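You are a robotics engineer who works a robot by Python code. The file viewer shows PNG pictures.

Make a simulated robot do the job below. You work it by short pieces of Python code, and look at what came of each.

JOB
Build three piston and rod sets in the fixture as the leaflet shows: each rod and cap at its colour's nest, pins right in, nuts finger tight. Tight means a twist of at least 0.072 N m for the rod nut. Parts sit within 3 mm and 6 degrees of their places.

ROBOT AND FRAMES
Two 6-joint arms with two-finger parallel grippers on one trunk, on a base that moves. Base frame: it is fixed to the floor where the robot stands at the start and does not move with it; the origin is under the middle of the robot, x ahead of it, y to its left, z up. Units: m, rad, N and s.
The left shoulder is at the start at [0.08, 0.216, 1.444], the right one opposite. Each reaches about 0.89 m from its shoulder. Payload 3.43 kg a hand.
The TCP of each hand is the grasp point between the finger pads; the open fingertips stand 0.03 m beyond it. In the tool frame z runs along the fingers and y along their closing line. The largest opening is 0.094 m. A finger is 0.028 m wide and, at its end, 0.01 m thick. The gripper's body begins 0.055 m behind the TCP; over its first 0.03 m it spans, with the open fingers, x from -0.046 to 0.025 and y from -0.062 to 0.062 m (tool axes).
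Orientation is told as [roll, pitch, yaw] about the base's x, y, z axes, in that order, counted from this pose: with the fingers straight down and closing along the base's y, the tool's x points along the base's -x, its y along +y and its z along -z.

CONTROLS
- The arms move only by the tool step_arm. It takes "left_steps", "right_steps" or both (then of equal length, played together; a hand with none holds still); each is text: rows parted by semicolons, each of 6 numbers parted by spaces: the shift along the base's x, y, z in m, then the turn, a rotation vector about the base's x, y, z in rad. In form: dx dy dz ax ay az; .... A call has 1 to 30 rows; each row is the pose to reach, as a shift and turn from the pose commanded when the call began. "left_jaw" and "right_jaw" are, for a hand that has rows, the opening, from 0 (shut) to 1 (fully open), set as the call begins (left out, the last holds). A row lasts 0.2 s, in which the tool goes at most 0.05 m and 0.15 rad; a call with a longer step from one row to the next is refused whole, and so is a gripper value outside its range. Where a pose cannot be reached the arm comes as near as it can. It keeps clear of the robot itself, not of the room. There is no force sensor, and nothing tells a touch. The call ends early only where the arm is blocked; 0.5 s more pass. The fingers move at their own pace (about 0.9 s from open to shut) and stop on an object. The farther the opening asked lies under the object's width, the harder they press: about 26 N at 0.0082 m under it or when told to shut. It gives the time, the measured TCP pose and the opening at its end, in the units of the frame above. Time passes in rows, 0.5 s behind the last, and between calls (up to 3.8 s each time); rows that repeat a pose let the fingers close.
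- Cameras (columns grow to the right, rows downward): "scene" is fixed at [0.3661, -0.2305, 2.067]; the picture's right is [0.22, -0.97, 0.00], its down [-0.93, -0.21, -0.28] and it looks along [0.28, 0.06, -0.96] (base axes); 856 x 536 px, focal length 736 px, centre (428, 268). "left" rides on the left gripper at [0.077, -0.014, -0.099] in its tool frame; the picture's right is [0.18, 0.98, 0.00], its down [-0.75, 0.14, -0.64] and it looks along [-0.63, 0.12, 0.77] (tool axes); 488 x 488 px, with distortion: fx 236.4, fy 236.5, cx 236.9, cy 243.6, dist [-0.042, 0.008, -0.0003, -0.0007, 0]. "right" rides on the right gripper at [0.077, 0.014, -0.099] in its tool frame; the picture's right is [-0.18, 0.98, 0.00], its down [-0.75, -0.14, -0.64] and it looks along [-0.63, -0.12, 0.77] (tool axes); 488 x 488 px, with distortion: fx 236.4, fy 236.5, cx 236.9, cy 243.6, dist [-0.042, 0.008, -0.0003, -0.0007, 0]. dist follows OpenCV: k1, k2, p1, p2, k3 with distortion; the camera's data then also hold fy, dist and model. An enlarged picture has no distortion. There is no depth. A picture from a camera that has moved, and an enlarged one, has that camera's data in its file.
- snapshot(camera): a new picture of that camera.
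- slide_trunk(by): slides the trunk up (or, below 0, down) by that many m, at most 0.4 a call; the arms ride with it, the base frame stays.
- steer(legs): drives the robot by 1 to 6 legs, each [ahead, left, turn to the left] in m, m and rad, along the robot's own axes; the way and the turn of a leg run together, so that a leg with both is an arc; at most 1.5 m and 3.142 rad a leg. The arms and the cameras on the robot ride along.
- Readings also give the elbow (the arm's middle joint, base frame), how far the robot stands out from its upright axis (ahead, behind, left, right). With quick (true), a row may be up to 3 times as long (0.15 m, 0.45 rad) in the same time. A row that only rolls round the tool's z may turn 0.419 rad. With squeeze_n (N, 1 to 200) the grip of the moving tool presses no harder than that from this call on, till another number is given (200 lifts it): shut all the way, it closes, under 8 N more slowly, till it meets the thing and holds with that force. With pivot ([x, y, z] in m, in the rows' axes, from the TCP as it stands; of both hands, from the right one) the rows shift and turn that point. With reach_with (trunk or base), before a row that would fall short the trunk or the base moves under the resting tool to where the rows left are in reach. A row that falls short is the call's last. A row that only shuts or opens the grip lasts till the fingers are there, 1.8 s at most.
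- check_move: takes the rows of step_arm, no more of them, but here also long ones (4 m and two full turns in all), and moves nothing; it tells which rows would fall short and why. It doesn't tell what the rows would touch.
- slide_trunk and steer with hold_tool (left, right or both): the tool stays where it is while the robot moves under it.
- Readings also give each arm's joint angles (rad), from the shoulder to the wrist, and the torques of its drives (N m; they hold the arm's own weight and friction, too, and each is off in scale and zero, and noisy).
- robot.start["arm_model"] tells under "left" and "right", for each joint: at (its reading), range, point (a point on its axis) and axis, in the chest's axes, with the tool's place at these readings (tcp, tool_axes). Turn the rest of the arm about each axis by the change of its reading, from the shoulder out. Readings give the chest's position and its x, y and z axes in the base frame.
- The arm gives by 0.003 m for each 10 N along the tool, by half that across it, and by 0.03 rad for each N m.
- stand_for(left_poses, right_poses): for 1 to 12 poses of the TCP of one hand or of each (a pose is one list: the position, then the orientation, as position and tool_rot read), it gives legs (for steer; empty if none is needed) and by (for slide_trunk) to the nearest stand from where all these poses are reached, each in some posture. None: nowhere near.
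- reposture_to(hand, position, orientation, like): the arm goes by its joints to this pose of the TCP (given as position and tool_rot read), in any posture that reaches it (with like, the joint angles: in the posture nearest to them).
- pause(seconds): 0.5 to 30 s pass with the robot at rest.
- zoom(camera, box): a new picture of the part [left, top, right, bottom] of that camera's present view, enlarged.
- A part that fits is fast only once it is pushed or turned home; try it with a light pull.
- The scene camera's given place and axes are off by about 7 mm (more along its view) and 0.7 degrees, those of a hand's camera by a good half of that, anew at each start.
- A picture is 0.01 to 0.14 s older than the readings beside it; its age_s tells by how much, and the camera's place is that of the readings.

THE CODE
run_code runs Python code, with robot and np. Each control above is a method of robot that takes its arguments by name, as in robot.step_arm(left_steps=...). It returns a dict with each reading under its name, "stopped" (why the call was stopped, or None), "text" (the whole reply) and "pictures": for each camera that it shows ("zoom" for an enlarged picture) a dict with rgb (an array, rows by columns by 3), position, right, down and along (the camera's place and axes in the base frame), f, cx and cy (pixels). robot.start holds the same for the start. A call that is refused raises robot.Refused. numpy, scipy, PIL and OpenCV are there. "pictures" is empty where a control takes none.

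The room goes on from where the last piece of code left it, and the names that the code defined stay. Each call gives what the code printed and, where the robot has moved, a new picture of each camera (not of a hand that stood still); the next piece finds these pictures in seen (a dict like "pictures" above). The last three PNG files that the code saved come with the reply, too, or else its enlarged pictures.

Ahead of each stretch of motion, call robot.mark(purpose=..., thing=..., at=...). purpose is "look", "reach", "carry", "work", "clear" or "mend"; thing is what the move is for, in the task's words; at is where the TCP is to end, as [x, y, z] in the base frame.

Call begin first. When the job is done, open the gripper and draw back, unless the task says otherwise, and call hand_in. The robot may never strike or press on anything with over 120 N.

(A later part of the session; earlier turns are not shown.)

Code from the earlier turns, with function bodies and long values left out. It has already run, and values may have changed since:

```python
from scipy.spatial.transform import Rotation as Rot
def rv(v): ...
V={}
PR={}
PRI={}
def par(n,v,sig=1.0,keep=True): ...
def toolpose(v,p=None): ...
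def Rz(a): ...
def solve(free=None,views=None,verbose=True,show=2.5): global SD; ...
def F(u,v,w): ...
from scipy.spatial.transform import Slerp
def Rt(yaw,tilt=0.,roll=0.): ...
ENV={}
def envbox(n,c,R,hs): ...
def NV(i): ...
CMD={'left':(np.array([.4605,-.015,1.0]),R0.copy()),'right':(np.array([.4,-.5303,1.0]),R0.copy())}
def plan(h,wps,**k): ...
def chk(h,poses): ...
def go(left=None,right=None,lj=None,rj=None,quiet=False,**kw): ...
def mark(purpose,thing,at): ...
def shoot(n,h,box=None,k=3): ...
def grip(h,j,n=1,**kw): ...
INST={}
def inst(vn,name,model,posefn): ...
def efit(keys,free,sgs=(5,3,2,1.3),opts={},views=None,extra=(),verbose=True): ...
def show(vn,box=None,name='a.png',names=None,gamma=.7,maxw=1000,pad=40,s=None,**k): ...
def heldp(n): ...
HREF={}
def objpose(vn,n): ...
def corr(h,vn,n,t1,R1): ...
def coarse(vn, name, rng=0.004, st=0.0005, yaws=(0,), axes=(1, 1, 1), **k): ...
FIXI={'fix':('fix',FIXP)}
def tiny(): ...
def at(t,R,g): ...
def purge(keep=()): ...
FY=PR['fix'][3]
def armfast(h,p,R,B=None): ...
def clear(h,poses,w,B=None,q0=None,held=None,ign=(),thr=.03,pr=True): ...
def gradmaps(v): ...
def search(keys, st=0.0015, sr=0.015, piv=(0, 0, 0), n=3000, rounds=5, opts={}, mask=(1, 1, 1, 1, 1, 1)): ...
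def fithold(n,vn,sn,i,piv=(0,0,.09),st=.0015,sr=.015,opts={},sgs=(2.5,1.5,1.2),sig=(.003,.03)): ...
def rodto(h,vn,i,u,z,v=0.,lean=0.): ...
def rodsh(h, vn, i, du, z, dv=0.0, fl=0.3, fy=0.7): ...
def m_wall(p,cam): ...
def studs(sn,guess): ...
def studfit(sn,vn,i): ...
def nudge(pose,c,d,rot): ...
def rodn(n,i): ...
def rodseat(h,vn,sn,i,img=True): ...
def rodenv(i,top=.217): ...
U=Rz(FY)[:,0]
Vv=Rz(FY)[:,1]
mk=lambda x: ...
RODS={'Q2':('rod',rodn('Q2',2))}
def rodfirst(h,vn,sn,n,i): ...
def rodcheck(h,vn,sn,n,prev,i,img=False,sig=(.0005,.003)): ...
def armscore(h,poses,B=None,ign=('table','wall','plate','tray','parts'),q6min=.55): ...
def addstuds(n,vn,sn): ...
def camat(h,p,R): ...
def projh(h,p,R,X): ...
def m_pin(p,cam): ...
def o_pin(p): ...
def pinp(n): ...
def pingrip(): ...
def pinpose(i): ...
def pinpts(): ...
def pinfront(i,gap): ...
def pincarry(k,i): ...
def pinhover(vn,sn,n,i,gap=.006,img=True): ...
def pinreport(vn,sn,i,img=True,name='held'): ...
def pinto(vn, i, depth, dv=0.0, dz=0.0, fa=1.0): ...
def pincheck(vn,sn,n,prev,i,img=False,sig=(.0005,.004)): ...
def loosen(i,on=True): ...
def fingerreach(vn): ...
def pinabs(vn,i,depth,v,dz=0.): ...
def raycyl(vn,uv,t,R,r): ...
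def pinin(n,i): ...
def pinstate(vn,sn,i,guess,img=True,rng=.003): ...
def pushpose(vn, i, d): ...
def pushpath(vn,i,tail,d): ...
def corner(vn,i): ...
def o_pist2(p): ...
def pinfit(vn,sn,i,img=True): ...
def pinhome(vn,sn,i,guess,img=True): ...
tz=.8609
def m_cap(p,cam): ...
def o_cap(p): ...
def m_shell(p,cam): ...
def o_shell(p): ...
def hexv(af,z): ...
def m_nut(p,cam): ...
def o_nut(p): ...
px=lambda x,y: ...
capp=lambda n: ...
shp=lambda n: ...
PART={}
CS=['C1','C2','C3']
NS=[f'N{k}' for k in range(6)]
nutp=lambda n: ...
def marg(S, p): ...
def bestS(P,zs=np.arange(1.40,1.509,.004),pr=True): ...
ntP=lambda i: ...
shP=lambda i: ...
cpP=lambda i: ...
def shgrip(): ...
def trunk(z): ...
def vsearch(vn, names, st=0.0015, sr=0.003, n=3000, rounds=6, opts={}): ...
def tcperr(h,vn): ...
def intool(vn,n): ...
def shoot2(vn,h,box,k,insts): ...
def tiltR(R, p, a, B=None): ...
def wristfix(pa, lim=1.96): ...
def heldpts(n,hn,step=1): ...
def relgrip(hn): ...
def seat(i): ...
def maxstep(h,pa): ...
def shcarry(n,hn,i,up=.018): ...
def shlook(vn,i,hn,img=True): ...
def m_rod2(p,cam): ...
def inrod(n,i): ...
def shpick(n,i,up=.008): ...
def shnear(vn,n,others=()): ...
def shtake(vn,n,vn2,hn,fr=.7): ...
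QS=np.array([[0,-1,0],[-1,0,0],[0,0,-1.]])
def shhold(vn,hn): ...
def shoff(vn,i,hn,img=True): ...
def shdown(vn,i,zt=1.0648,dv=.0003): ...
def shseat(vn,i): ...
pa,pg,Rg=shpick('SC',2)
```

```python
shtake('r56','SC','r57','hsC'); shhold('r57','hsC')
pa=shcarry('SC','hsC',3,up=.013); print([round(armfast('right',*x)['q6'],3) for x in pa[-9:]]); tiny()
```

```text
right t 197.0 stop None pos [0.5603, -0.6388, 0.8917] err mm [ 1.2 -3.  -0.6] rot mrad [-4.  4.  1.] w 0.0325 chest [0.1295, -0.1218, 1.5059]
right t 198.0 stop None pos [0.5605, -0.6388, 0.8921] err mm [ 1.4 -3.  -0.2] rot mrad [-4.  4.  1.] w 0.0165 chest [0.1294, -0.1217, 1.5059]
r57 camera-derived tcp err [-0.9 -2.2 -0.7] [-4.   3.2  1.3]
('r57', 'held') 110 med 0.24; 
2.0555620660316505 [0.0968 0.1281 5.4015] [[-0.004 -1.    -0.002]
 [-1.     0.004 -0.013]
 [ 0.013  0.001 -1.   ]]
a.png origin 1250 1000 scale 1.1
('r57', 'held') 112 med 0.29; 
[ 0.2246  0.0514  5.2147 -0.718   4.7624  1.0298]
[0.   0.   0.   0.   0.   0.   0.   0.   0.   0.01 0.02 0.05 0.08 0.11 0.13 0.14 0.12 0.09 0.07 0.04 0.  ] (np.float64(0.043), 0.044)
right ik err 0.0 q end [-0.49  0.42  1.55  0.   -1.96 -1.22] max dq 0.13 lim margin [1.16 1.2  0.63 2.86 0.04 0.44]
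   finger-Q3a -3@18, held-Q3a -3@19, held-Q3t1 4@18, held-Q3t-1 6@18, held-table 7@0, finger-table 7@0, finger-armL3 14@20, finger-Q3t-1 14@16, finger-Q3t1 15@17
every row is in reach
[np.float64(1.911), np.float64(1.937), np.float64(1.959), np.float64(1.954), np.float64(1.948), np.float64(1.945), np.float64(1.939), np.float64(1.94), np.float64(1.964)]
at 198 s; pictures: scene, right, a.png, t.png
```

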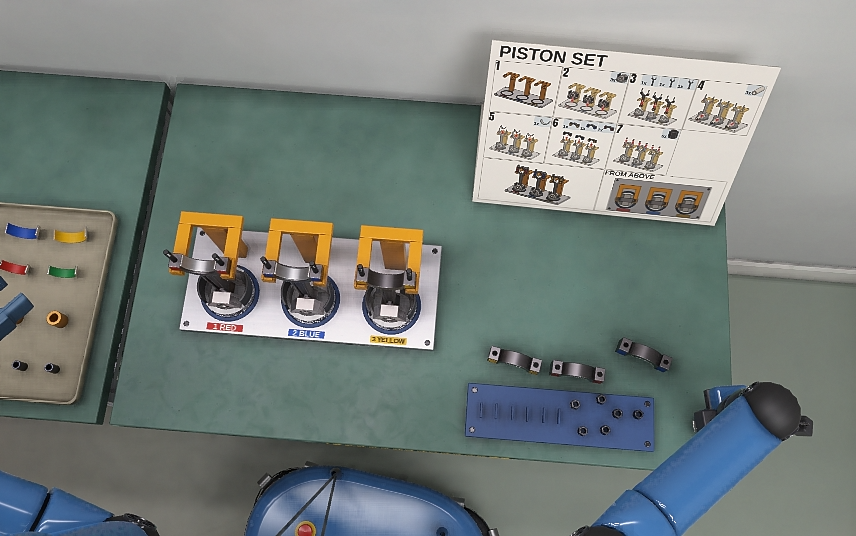

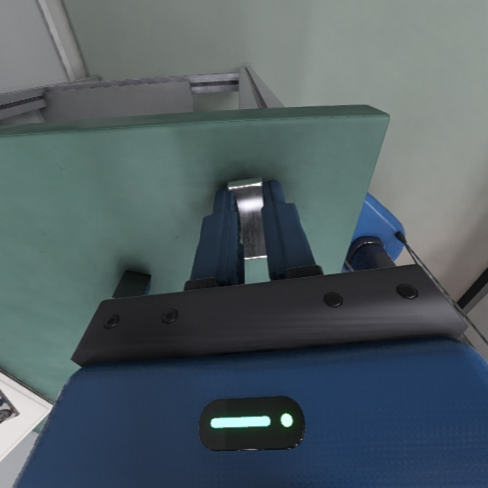

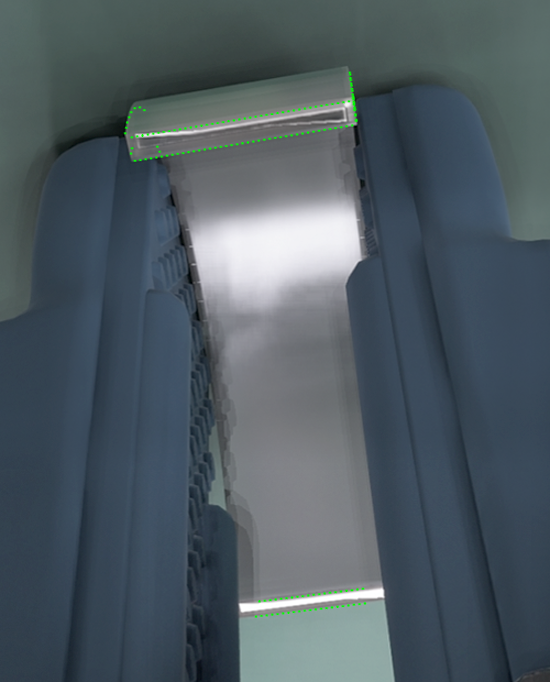

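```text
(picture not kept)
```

```python
CMD['right']=(CMD['right'][0]+[.0007,-.0028,-.0006],CMD['right'][1])
pa=shcarry('SC','hsC',3,up=.014)
mark('carry','shell to the yellow rod',pa[-1][0]); go(right=pa)
shlook('r58',3,'hsC')
```

```text
[0.   0.   0.   0.   0.   0.   0.   0.   0.   0.01 0.02 0.05 0.08 0.12 0.14 0.14 0.12 0.1  0.07 0.04 0.  ] (np.float64(0.044), 0.045)
right ik err 0.0 q end [-0.49  0.42  1.55  0.   -1.97 -1.22] max dq 0.13 lim margin [1.16 1.2  0.63 2.86 0.04 0.44]
   finger-Q3a -3@19, held-Q3a -3@19, held-Q3t1 4@18, held-Q3t-1 6@18, held-table 6@0, finger-table 6@0, finger-Q3t1 14@17, finger-Q3t-1 15@16, finger-armL3 15@20
every row is in reach
right t 202.7 stop None pos [0.638, -0.1037, 1.0731] err mm [-0.4  1.2  0.2] rot mrad [-5.  2.  1.] w 0.0165 chest [0.1295, -0.1215, 1.5059]
r58 camera-derived tcp err [-0.7  1.6 -0.4] [-3.1 -0.7  2.5]
('r58', 'Q3') 302 med 0.46; ('r58', 'fix') 916 med 0.55; 
true tcp err [-0.   0.5  0.6] [-3.2  1.1  0.3]
shell vs seat [-0.29  1.09 14.37] [-7.  2.  7.] rod [ 0.04  0.03  1.91  0.12  0.37 -7.73] hold [ 0.14  0.04  5.39 -0.51  4.35  0.81]
a.png origin 950 620 scale 1.2
at 203 s; pictures: scene, right, a.png
```

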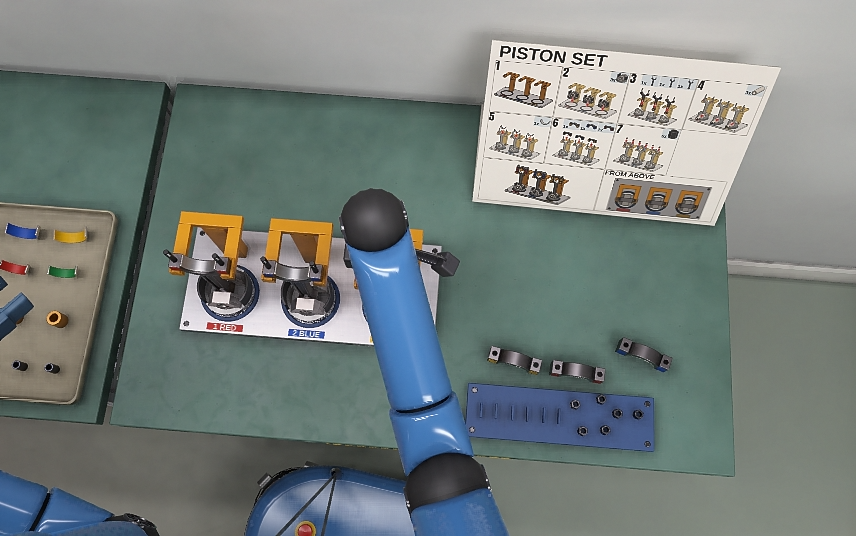

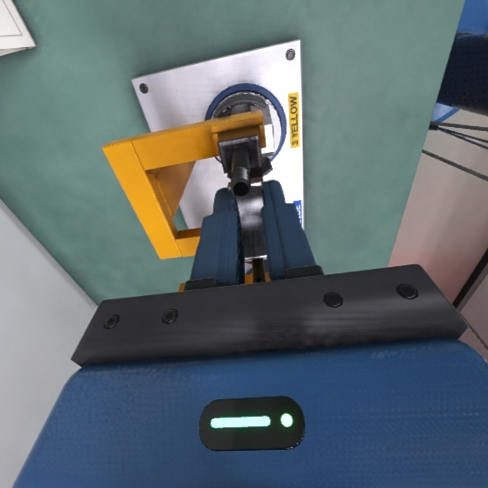

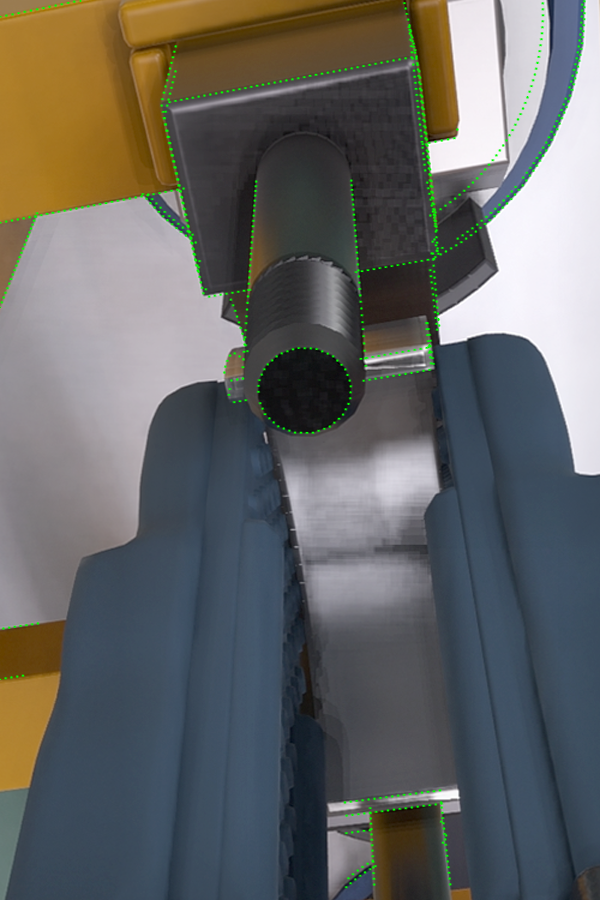

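```python
pa=shdown('r58',3,dv=.0002); mark('carry','shell to the yellow rod',pa[-1][0]); go(right=pa)
shlook('r59',3,'hsC',img=False); t,R=objpose('r59','held'); ts,Rs=seat(3); d=(t-ts)@Rs
if abs(d[0])<.0013 and abs(d[1])<.0013 and d[2]<.0072:
    mark('clear','shell in the yellow rod',CMD['right'][0]); grip('right',.37); shseat('r60',3)
```

```text
move [ 0.3 -0.9 -8.6]
right t 203.5 stop None pos [0.6396, -0.1047, 1.0635] err mm [ 0.8  1.  -0.7] rot mrad [-5.  2.  1.] w 0.0165 chest [0.1294, -0.1215, 1.5059]
r59 camera-derived tcp err [0.2 1.5 0. ] [-5.7  2.3  2.2]
('r59', 'Q3') 275 med 0.4; ('r59', 'fix') 930 med 0.58; 
true tcp err [ 0.8  1.1 -0.1] [-4.6  1.9  0.5]
shell vs seat [0.63 0.67 5.19] [-7.  2.  8.] rod [ 0.23  0.03  1.78  0.04  0.98 -8.14] hold [ 0.13  0.04  5.43 -0.63  2.3   1.05]
right t 204.3 stop None pos [0.6391, -0.1047, 1.064] err mm [ 0.3  1.  -0.2] rot mrad [-5.  2.  1.] w 0.0344 chest [0.1295, -0.1215, 1.5059]
r60 camera-derived tcp err [-0.3  1.5  0.4] [-5.7  2.2  2.2]
('r60', 'Q3') 658 med 0.47; ('r60', 'fix') 1189 med 0.6; 
[ 0.1191  0.0298  1.8417 -0.0377  0.5577 -8.1811] [ 0.397   0.0779 -0.0812  6.5488 -0.2827  1.4515]
a.png origin 1150 780 scale 1.0
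at 204 s; pictures: scene, right, a.png
```

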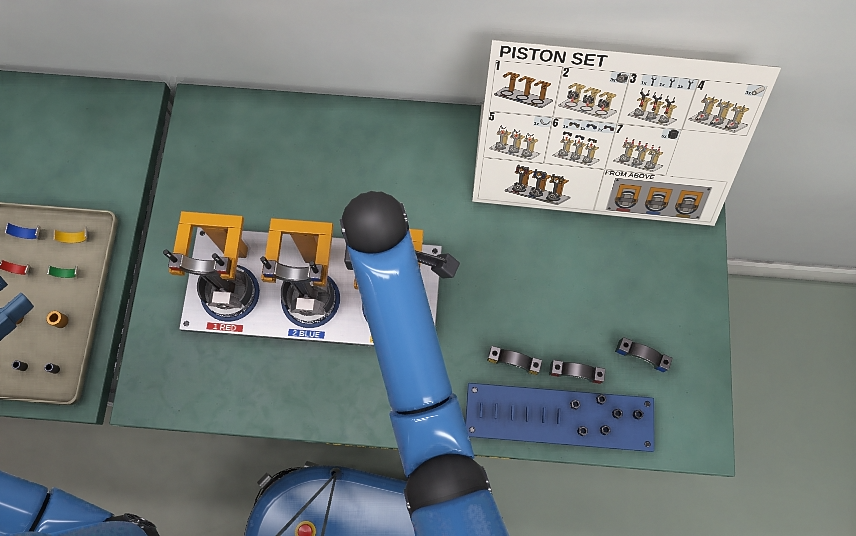

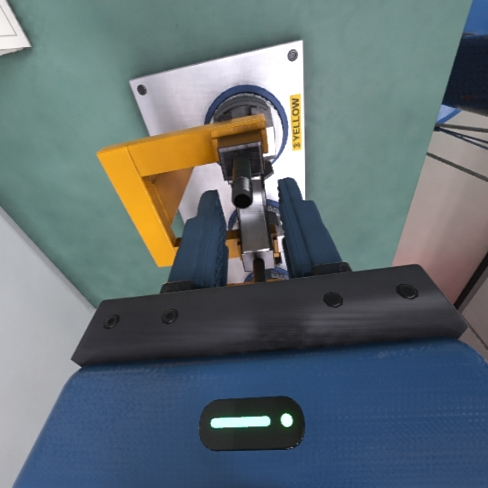

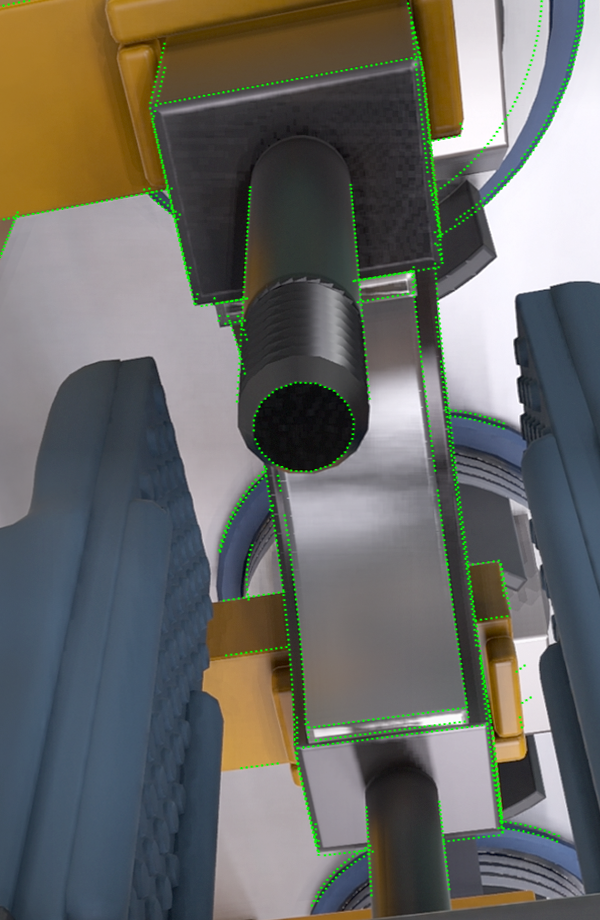

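```python
def partcheck(sn,names):
    shoot(sn,'scene',[470,320,690,445],6); INST[sn]={n:PART[n] for n in names}; purge(); old={n:PR[n].copy() for n in names}
    for n in names: PRI[n]=(PR[n].copy(),np.array([.003,.003,.1]))
    efit([(sn,n) for n in names],names,sgs=(3,2,1.3)); print({n:((PR[n]-old[n])*1000).round(1).tolist() for n in names})
    for n in names: PR[n]=old[n]
partcheck('s47',CS+NS)
CZ=.044
def cappose(n): return np.r_[PR[n][:2],tz+CZ],Rt(PR[n][2]+np.pi/2,0)
pg,Rg=cappose('C1'); p0,Q=CMD['right']
wp=[(p0+[0,0,.02],Q,.07),(p0+[0,0,.022]-.055*U,Q,.15),(p0+[0,0,.008]-.07*U-.07*Vv,Q,.22),(pg+[0,.015,.065],Rg,.22),(pg+[0,0,.028],Rg,.15),(pg,Rg,.07)]
pa,env=wristfix(plan('right',wp,smooth=.4)); print(env.round(2),maxstep('right',pa),[round(float(armfast('right',*x)['q6']),3) for x in pa[:8]]); clear('right',pa,.0345,thr=.02); chk('right',pa); tiny()
```

```text
('s47', 'C1') 269 med 0.45; ('s47', 'C2') 276 med 0.32; ('s47', 'C3') 256 med 0.61; ('s47', 'N0') 56 med 0.37; ('s47', 'N1') 55 med 0.43; ('s47', 'N2') 59 med 0.34; ('s47', 'N3') 60 med 0.36; ('s47', 'N4') 58 med 0.31; ('s47', 'N5') 60 med 0.24; 
{'C1': [0.1, -0.1, 0.3], 'C2': [-0.0, -0.0, -0.5], 'C3': [0.1, -0.1, -0.6], 'N0': [0.0, -0.0, -20.6], 'N1': [-0.0, -0.0, -7.1], 'N2': [-0.0, -0.1, -16.5], 'N3': [-0.1, -0.1, 3.9], 'N4': [-0.0, -0.0, -16.3], 'N5': [-0.1, -0.0, -27.5]}
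[0.05 0.08 0.11 0.13 0.14 0.12 0.1  0.07 0.04 0.02 0.01 0.   0.   0.   0.   0.  ] (np.float64(0.044), 0.05) [1.918, 1.926, 1.94, 1.957, 1.959, 1.958, 1.934, 1.913]
right ik err 0.0 q end [ 0.22  0.13  1.43  0.   -1.56 -1.85] max dq 0.11 lim margin [1.36 1.23 0.61 2.86 0.05 1.16]
   finger-Q3a 3@2, finger-C1 7@13, finger-tray 7@15, finger-Q3t-1 12@3, finger-table 14@15, finger-armL3 14@0, finger-armR3 15@0, finger-Q3t1 15@2, finger-N0 16@15, finger-Q3s 19@0
every row is in reach
at 204 s; pictures: scene, t.png
```

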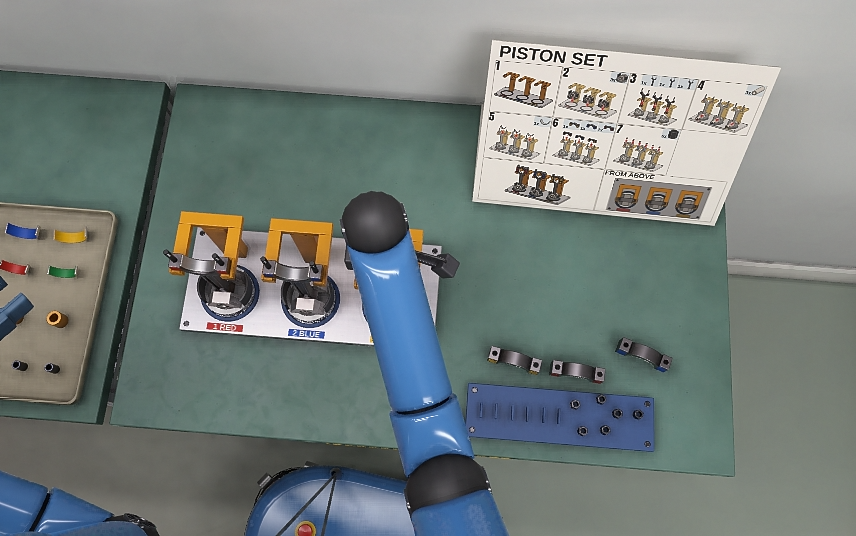

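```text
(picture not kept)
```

```python
n_=len(pa); pa=[(p+np.array([0,-.0015,0])*min(1,k/8),R) for k,(p,R) in enumerate(pa)]
mark('reach','red cap',pg); go(right=pa,rj=.37); CMD['right']=(pg,Rg)
def capnear(vn,n,others=()):
    shoot2(vn,'right',[60,0,440,285],5,{k:PART[k] for k in(n,)+tuple(others)})
    b=vsearch(vn,[n]+list(others),st=.002,sr=.002); PRI['v_'+vn]=(np.zeros(6),np.array([.002,.002,.0015]+[.002]*3))
    efit([(vn,k) for k in INST[vn]],['v_'+vn],sgs=(2,1.3)); tcperr('right',vn); print(b[0],intool(vn,n)[0]*1000)
    show(vn,[600,200,1900,1400],'a.png',s=.75)
capnear('r61','C1',('C2','N0','N2'))
```

```text
right t 207.8 stop None pos [0.5973, -0.4236, 0.9052] err mm [-1.2 -0.2  0.3] rot mrad [-8.  1.  0.] w 0.0344 chest [0.1295, -0.1217, 1.5059]
r61 camera-derived tcp err [-1.4  0.2  0.2] [-5.   3.4  3.3]
('r61', 'C1') 521 med 1.09; ('r61', 'C2') 437 med 0.68; ('r61', 'N0') 137 med 0.57; ('r61', 'N2') 168 med 0.79; 
true tcp err [-0.4 -0.2  1.6] [-4.9  1.3 -0.1]
1.9426826663656496 [-0.4271 -0.4965 45.6281]
a.png origin 600 200 scale 0.75
at 208 s; pictures: scene, right, a.png
```

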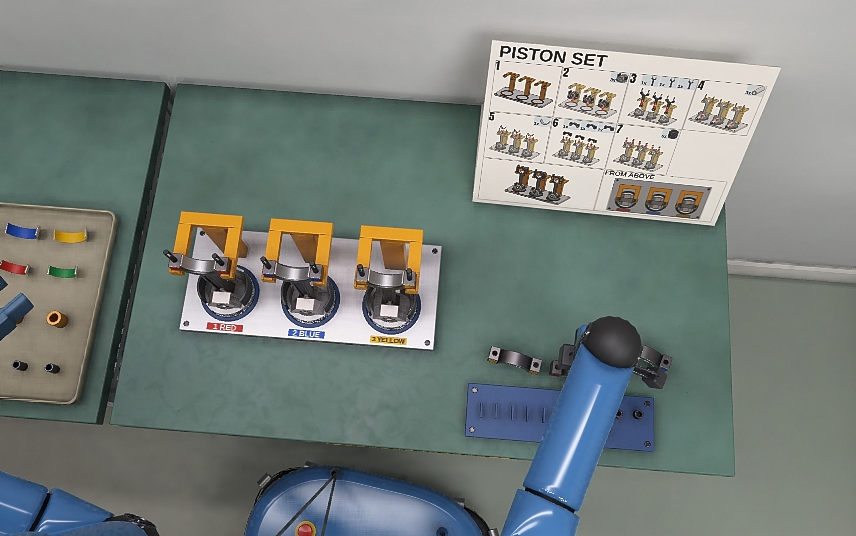

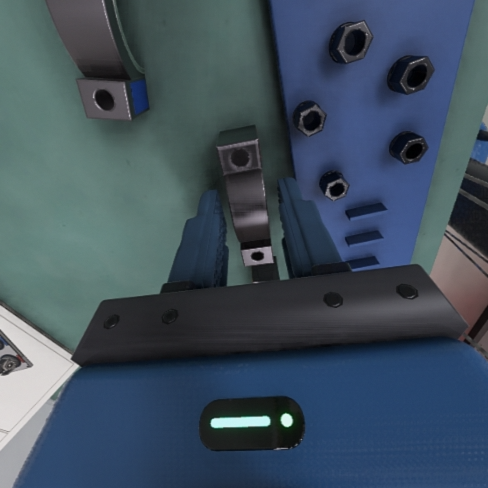

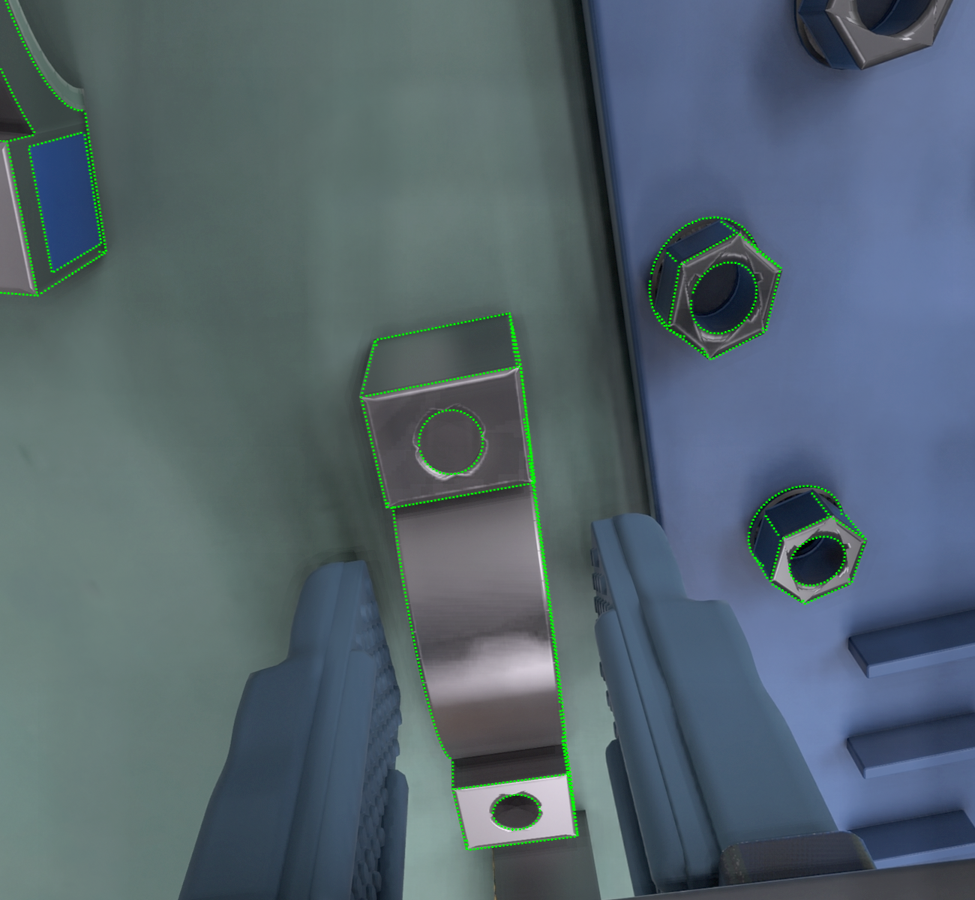

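```python
def captake(vn0,n,vn,hn):
    a0,Q0=intool(vn0,n); grip('right',0)
    shoot2(vn,'right',[180,100,330,285],6,{}); HREF[hn]=QS; par(hn,[a0[0],0,a0[2],0,0,0],[.001,.0002,.0006,.004,.008,.004],keep=False); inst(vn,'held','cap',heldp(hn))
    efit([(vn,'held')],[hn],sgs=(4,3,2,1.3)); print('hold',PR[hn]*1000,SD[hn]*1000); show(vn,[1200,700,1800,1680],'a.png',s=.9)
captake('r61','C1','r62','hc1')
def studtop(i): return PR['rst'][2]-PR['rd'][0]
def capcarry(n,hn,i,gap=.0045,via=None):
    ENV.pop(n,None); p0,Q=CMD['right']; t,Rs=seat(i); g=relgrip(hn); ph,Rl=at(t+[0,0,studtop(i)+gap],Rs,g)
    Rm=lambda f:Slerp([0,1],Rot.from_matrix([Q,Rl]))(f).as_matrix()
    wp=[(p0+[0,0,.05],Q,.12)]+(via or [(F(-.065,-.25,.17),Rm(.8),.22,.6)])+[(ph-.05*U-.045*Vv+[0,0,.006],Rl,.22),(ph+[0,0,.008],Rl,.12),(ph,Rl,.04)]
    pa,env=wristfix(plan('right',wp,smooth=.45)); print(env.round(2),maxstep('right',pa),'q6max',round(max(armfast('right',*x)['q6'] for x in pa),3)); clear('right',pa,.0207,held=heldpts('cap',hn),thr=.02); chk('right',pa); return pa
for i in(1,2,3):
    for s in(1,-1): c,R,hs=ENV[f'Q{i}t{s}']; envbox(f'Q{i}t{s}',F(0,NV(i)+s*.0339,.198),Rz(FY),[.004,.004,.0197])
pa=capcarry('C1','hc1',1)
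```

```text
right t 208.6 stop None pos [0.5978, -0.4236, 0.9052] err mm [-0.7 -1.7  0.3] rot mrad [-8.  1.  0.] w 0.0208 chest [0.1295, -0.1216, 1.5059]
r62 camera-derived tcp err [-1.   0.2  0.2] [-5.3  3.   3.4]
('r62', 'held') 424 med 0.47; 
hold [-0.2026 -0.0947 45.2616  0.2264 -4.1098 -0.5823] [0.0585 0.0593 0.0984 2.0567 1.269  1.0179]
a.png origin 1200 700 scale 0.9
[0.   0.   0.   0.   0.01 0.02 0.04 0.07 0.09 0.12 0.14 0.16 0.17 0.16 0.15 0.13 0.09 0.06 0.03 0.01 0.  ] (np.float64(0.044), 0.043) q6max 1.96
right ik err 0.0 q end [-0.9   0.94  0.83 -0.   -1.77 -0.82] max dq 0.18 lim margin [0.97 1.23 0.67 2.86 0.05 1.16]
   held-table 4@0, held-Q1t1 8@20, held-Q1t-1 8@20, held-C3 14@2, finger-tray 16@0, held-tray 18@0, held-N2 18@0, finger-table 20@0
every row is in reach
at 209 s; pictures: scene, right, a.png
```

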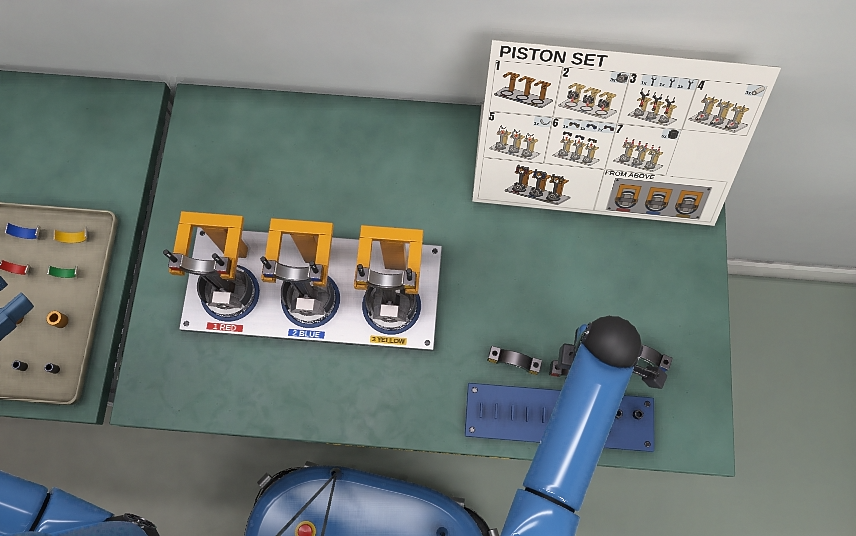

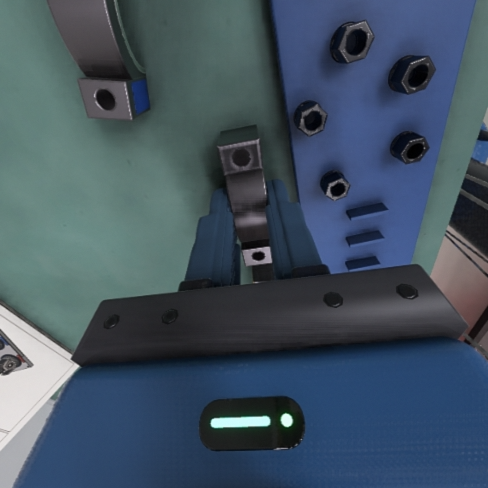

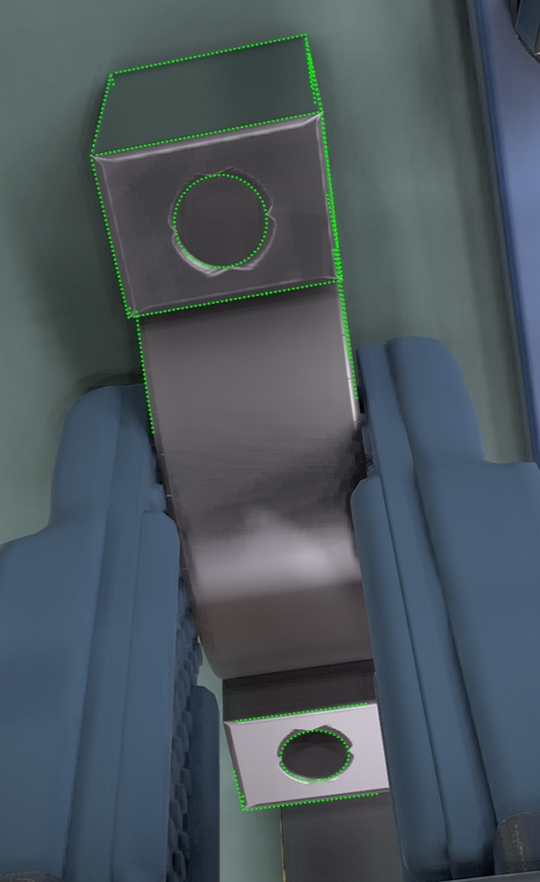

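```python
mark('carry','red cap to the red rod',pa[-1][0]); go(right=pa)
def caplook(vn,i,hn,img=True,qs=.0004):
    q=f'Q{i}'; shoot2(vn,'right',[60,0,380,285],6,dict(FIXI,**{q:RODS[q]},held=('cap',heldp(hn))))
    PRI[q]=(PR[q].copy(),np.array([qs,qs,.0002,.0005,.001,.006])); PRI[hn]=(PR[hn].copy(),np.array([.0004,.0002,.0004,.004,.008,.004]))
    b=vsearch(vn,[q,'fix']); efit([(vn,n) for n in(q,'fix','held')],['v_'+vn,q,hn],sgs=(3,2,1.3)); tcperr('right',vn); r=capoff(vn,i,hn)
    if img: show(vn,[1100,550,1850,1700],'a.png',s=.85)
    else: tiny()
    return r
def capoff(vn,i,hn):
    t,R=objpose(vn,'held'); ts,Rs=seat(i); h=[((t+R@[0,s*.03386,0]-ts)@Rs-[0,s*.03386,0])*1000 for s in(1,-1)]
    print('holes L',h[0].round(2),'R',h[1].round(2),'rot',(Rot.from_matrix(Rs.T@R).as_rotvec()*1000).round(0),'rod',(PR[f'Q{i}']*1000).round(2),'hold',(PR[hn]*1000).round(2)); return h
caplook('r63',1,'hc1')
shoot2('l29','left',[0,0,240,120],6,dict(RODS,cap=('cap',lambda p,v:objpose('r63','held'))))
show('l29',[650,0,1440,520],'b.png',s=1.2)
```

```text
right t 213.3 stop None pos [0.6023, 0.1592, 1.1422] err mm [ 1.9 -0.6  0.4] rot mrad [1. 6. 1.] w 0.0208 chest [0.1298, -0.1214, 1.5058]
r63 camera-derived tcp err [0.2 0.6 0.5] [3.1 5.3 1.6]
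('r63', 'Q1') 95 med 0.88; ('r63', 'fix') 1299 med 0.39; ('r63', 'held') 410 med 0.68; 
true tcp err [ 1.9 -2.5  0.6] [ 2.7  5.4 -0.6]
holes L [ 1.5  -3.02 43.96] R [ 1.45 -3.02 43.83] rot [ 2.  7. -1.] rod [-0.6   0.06  1.56  0.04  0.21  1.38] hold [-0.13  0.02 45.17 -1.58 -2.64  0.73]
a.png origin 1100 550 scale 0.85
l29 camera-derived tcp err [ 0.9 -2.1  0.4] [ 1.9 -0.7  2.5]
b.png origin 650 0 scale 1.2
at 213 s; pictures: scene, right, a.png, b.png
```

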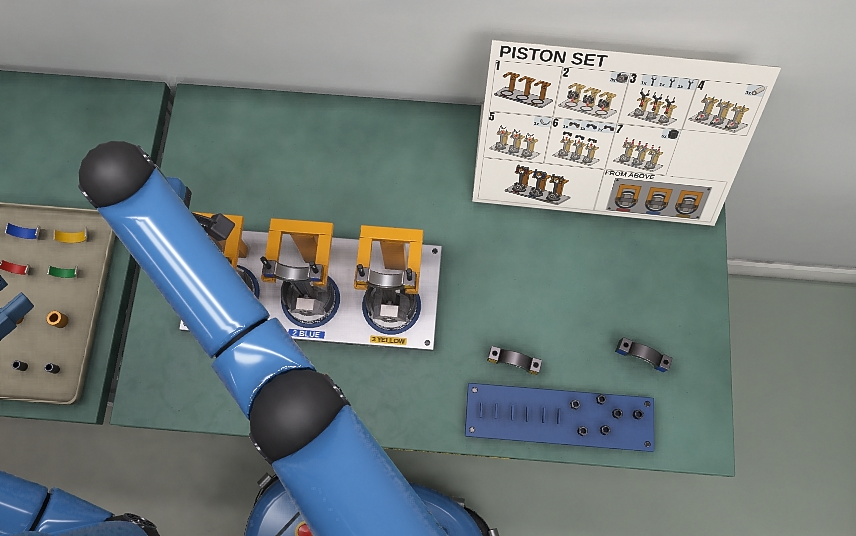

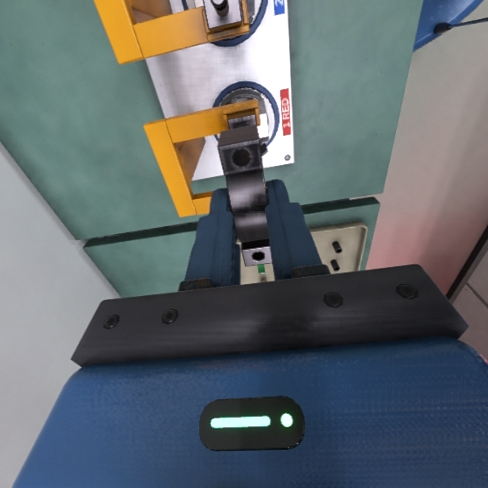

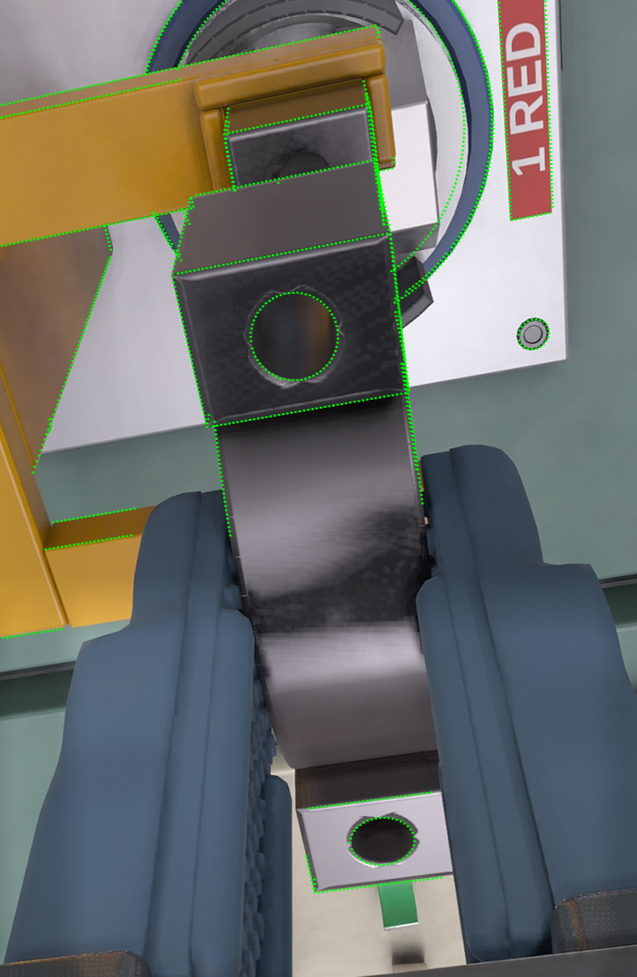

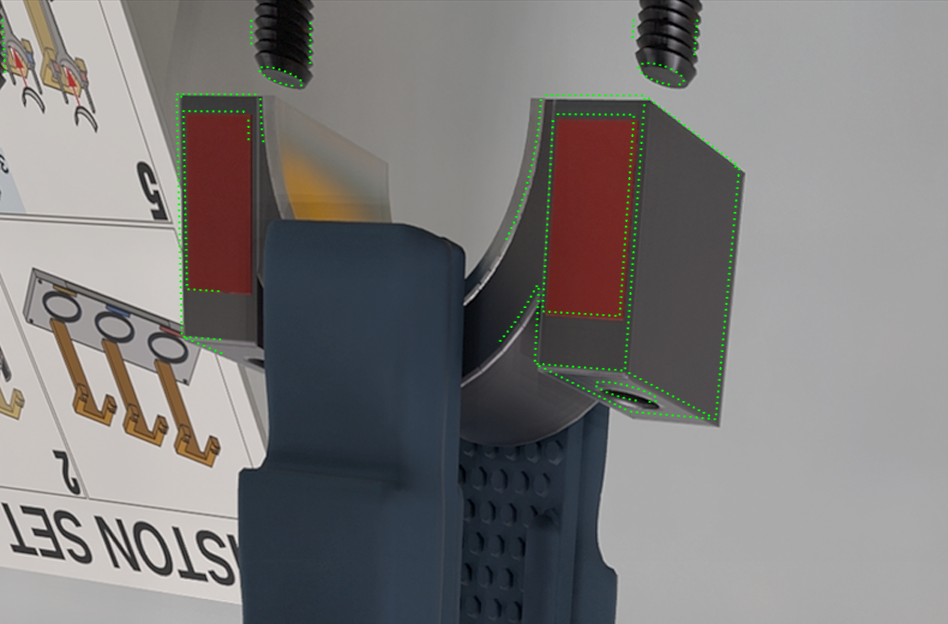

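```python
def capleft(ln,vn,i,hn,box=[100,0,240,110],img=True,new=True):
    q=f'Q{i}'; I=dict(RODS,cap=('cap',lambda p,v:heldp(hn)(p,V[vn])))
    if new: shoot2(ln,'left',box,6,I)
    else: INST[ln]=I
    b=vsearch(ln,['cap',q],st=.001,sr=.001); PRI['v_'+ln]=(np.zeros(6),np.array([.002]*3+[.003]*3))
    efit([(vn,n) for n in(q,'fix','held')]+[(ln,'cap'),(ln,q)],['v_'+vn,'v_'+ln,q,hn],sgs=(2.5,1.8,1.3)); r=capoff(vn,i,hn)
    if img: show(ln,None,'b.png',names=['cap',q],maxw=900)
    return r
capleft('l29','r63',1,'hc1',new=False,img=False)
def capto(vn,i,h,fa=.8,d=(0,0)):
    ts,Rs=seat(i); t,R=objpose(vn,'held'); R1=rv(fa*Rot.from_matrix(Rs@R.T).as_rotvec())@R; g=corr('right',vn,'held',ts+Rs@[d[0],d[1],h],R1); print('move',((g[0]-CMD['right'][0])@Rs*1000).round(2)); return g
g=capto('r63',1,studtop(1)+.0015); mark('carry','red cap to the red rod',g[0]); go(right=plan('right',[(*g,.015)],smooth=.2))
caplook('r64',1,'hc1',img=False); capleft('l30','r64',1,'hc1')
```

```text
('r63', 'Q1') 92 med 0.83; ('r63', 'fix') 1300 med 0.38; ('r63', 'held') 412 med 0.8; ('l29', 'cap') 344 med 0.31; ('l29', 'Q1') 42 med 0.5; 
holes L [ 1.54 -2.95 44.06] R [ 1.49 -2.95 43.75] rot [ 5.  5. -1.] rod [-0.63  0.03  1.56  0.06  0.17  1.71] hold [-0.16 -0.01 45.17 -0.1  -5.31  0.38]
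move [-1.71  3.11 -3.65]
right t 214.3 stop None pos [0.5986, 0.1614, 1.1374] err mm [ 0.3 -1.3 -0.7] rot mrad [-3.  0.  1.] w 0.0208 chest [0.1299, -0.1214, 1.5062]
r64 camera-derived tcp err [0.9 0.9 0.2] [-1.2  0.9  1.2]
('r64', 'Q1') 92 med 1.03; ('r64', 'fix') 1327 med 0.42; ('r64', 'held') 415 med 0.72; 
true tcp err [ 1.5 -2.4 -0. ] [-1.5  0.3 -0.7]
holes L [-0.1  -0.11 39.35] R [-0.15 -0.11 39.74] rot [-6. -3. -1.] rod [-0.64  0.11  1.61  0.05  0.21  2.02] hold [-0.14 -0.01 45.18 -0.71 -3.44  0.5 ]
l30 camera-derived tcp err [ 0.9 -1.8  0.3] [ 1.9 -0.8  2.5]
('r64', 'Q1') 92 med 0.98; ('r64', 'fix') 1325 med 0.42; ('r64', 'held') 412 med 0.7; ('l30', 'cap') 357 med 0.35; ('l30', 'Q1') 18 med 1.05; 
holes L [-0.01 -0.08 39.41] R [-0.11 -0.08 39.74] rot [-5. -4. -1.] rod [-0.7   0.1   1.61  0.06  0.16  2.69] hold [-0.18 -0.04 45.19  0.73 -4.37  0.45]
b.png origin 761 -25 scale 1.61
at 214 s; pictures: scene, right, t.png, b.png
```

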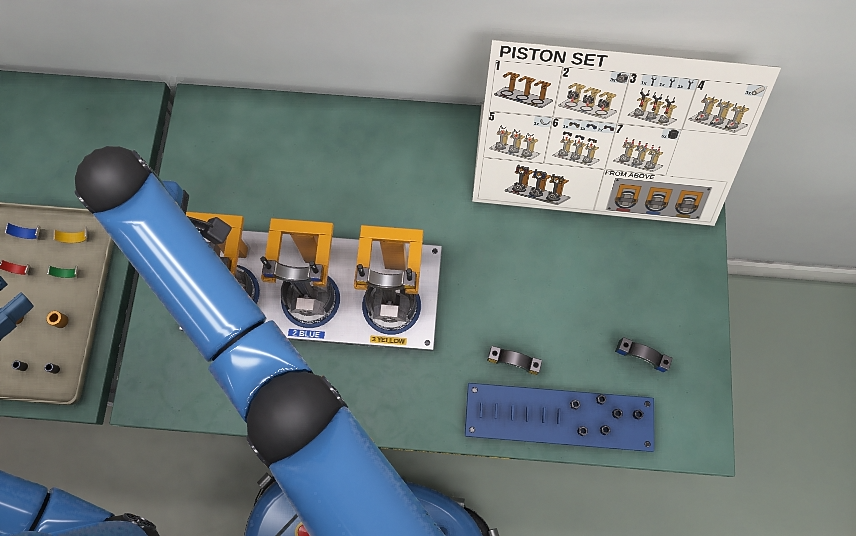

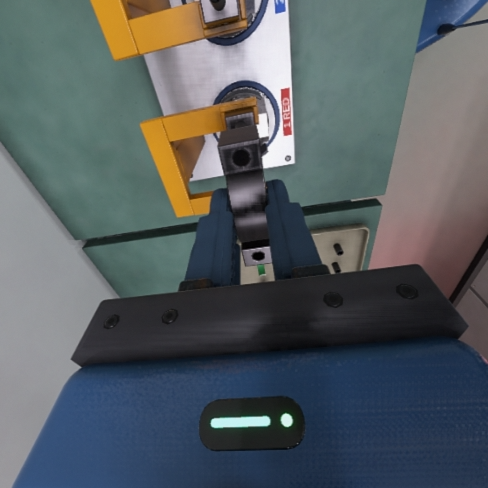

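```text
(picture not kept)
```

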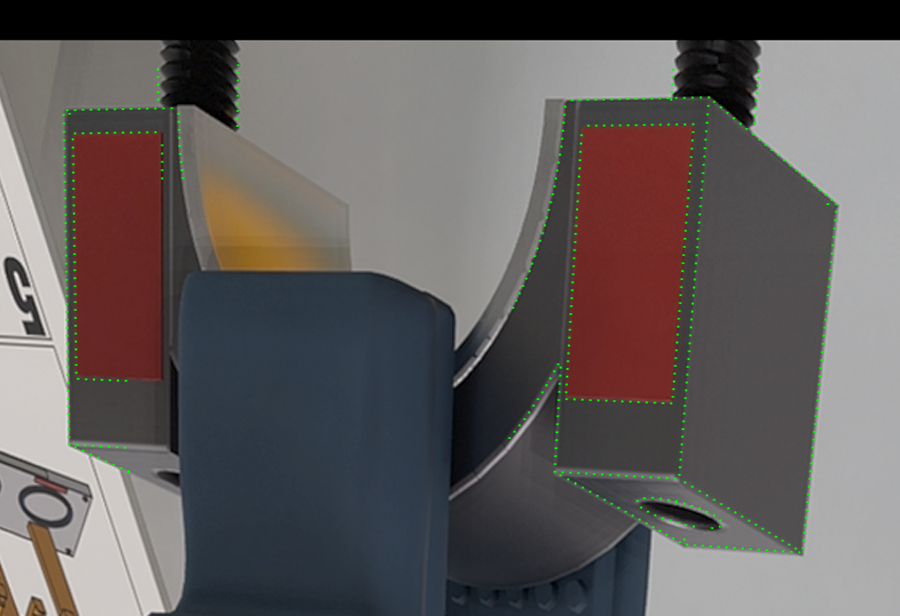

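```python
g=capto('r64',1,.031,fa=.4); mark('work','red cap onto the studs',g[0]); go(right=plan('right',[(*g,.015)],smooth=.2))
caplook('r65',1,'hc1',img=False)
```

```text
move [ 0.14 -0.01 -8.57]
right t 215.4 stop None pos [0.5986, 0.1623, 1.1298] err mm [ 0.2 -0.4  0.2] rot mrad [-3. -3. -2.] w 0.0208 chest [0.1302, -0.1214, 1.5062]
r65 camera-derived tcp err [0.1 0.5 0.2] [-3.6 -2.9 -1.5]
('r65', 'Q1') 83 med 0.9; ('r65', 'fix') 1338 med 0.43; ('r65', 'held') 413 med 0.59; 
true tcp err [ 0.9 -2.5 -0.1] [-2.2 -3.3 -2.3]
holes L [-0.36 -0.06 30.67] R [-0.52 -0.06 31.09] rot [-6. -5. -2.] rod [-0.75  0.08  1.66  0.05  0.2   2.49] hold [-0.14 -0.03 45.18 -0.12 -2.22  0.56]
at 215 s; pictures: scene, right, t.png
```

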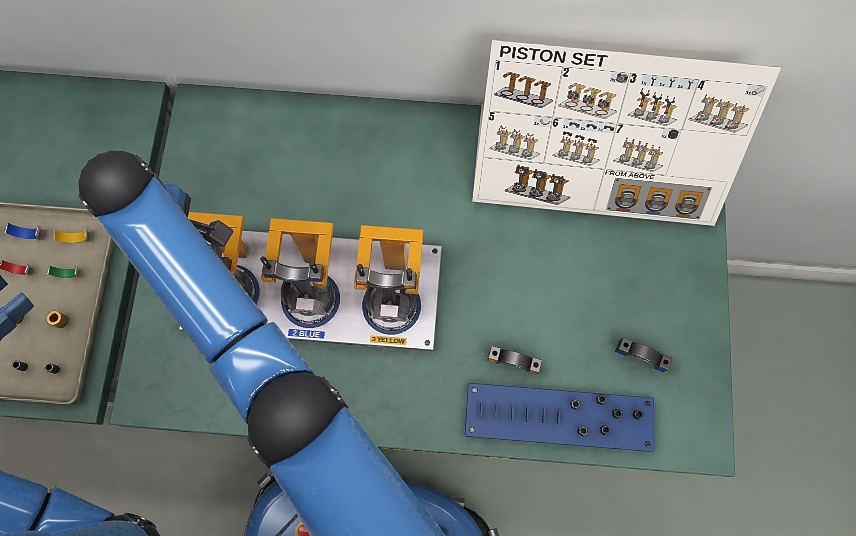

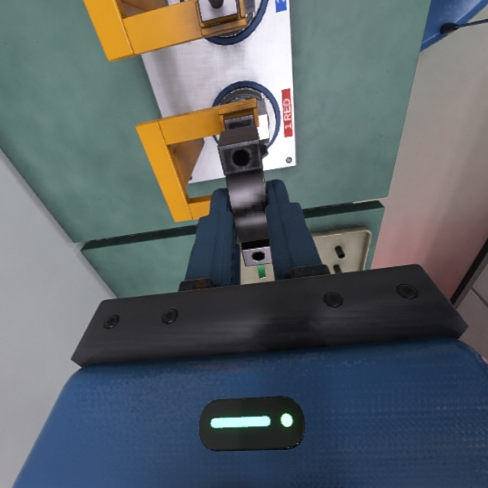

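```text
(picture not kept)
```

```python
g=capto('r65',1,-.001,fa=.6,d=(-.0001,0)); mark('work','red cap onto the red rod',g[0]); p,Q=CMD['right']
go(right=plan('right',[(g[0]+[0,0,.022],g[1],.03),(g[0]+[0,0,.005],g[1],.035),(*g,.015)],smooth=.2))
caplook('r66',1,'hc1')
```

```text
move [  0.48  -0.11 -31.87]
right t 217.2 stop None pos [0.6005, 0.1622, 1.099] err mm [ 1.6 -0.4  1.3] rot mrad [-4.  1.  4.] w 0.0208 chest [0.1299, -0.1216, 1.5063]
r66 camera-derived tcp err [0.7 0.4 0.1] [-3.5  0.4  4.1]
('r66', 'Q1') 129 med 0.52; ('r66', 'fix') 1421 med 0.43; ('r66', 'held') 368 med 0.62; 
true tcp err [ 1.3 -2.5  1. ] [-1.5  1.1  2.6]
holes L [-0.25 -0.09  0.  ] R [ 0.05 -0.09  0.14] rot [-2.  4.  4.] rod [-0.59  0.11  1.71 -0.05  0.59  1.78] hold [-0.13  0.04 45.2  -2.74 -1.23  0.93]
a.png origin 1100 550 scale 0.85
at 217 s; pictures: scene, right, a.png
```

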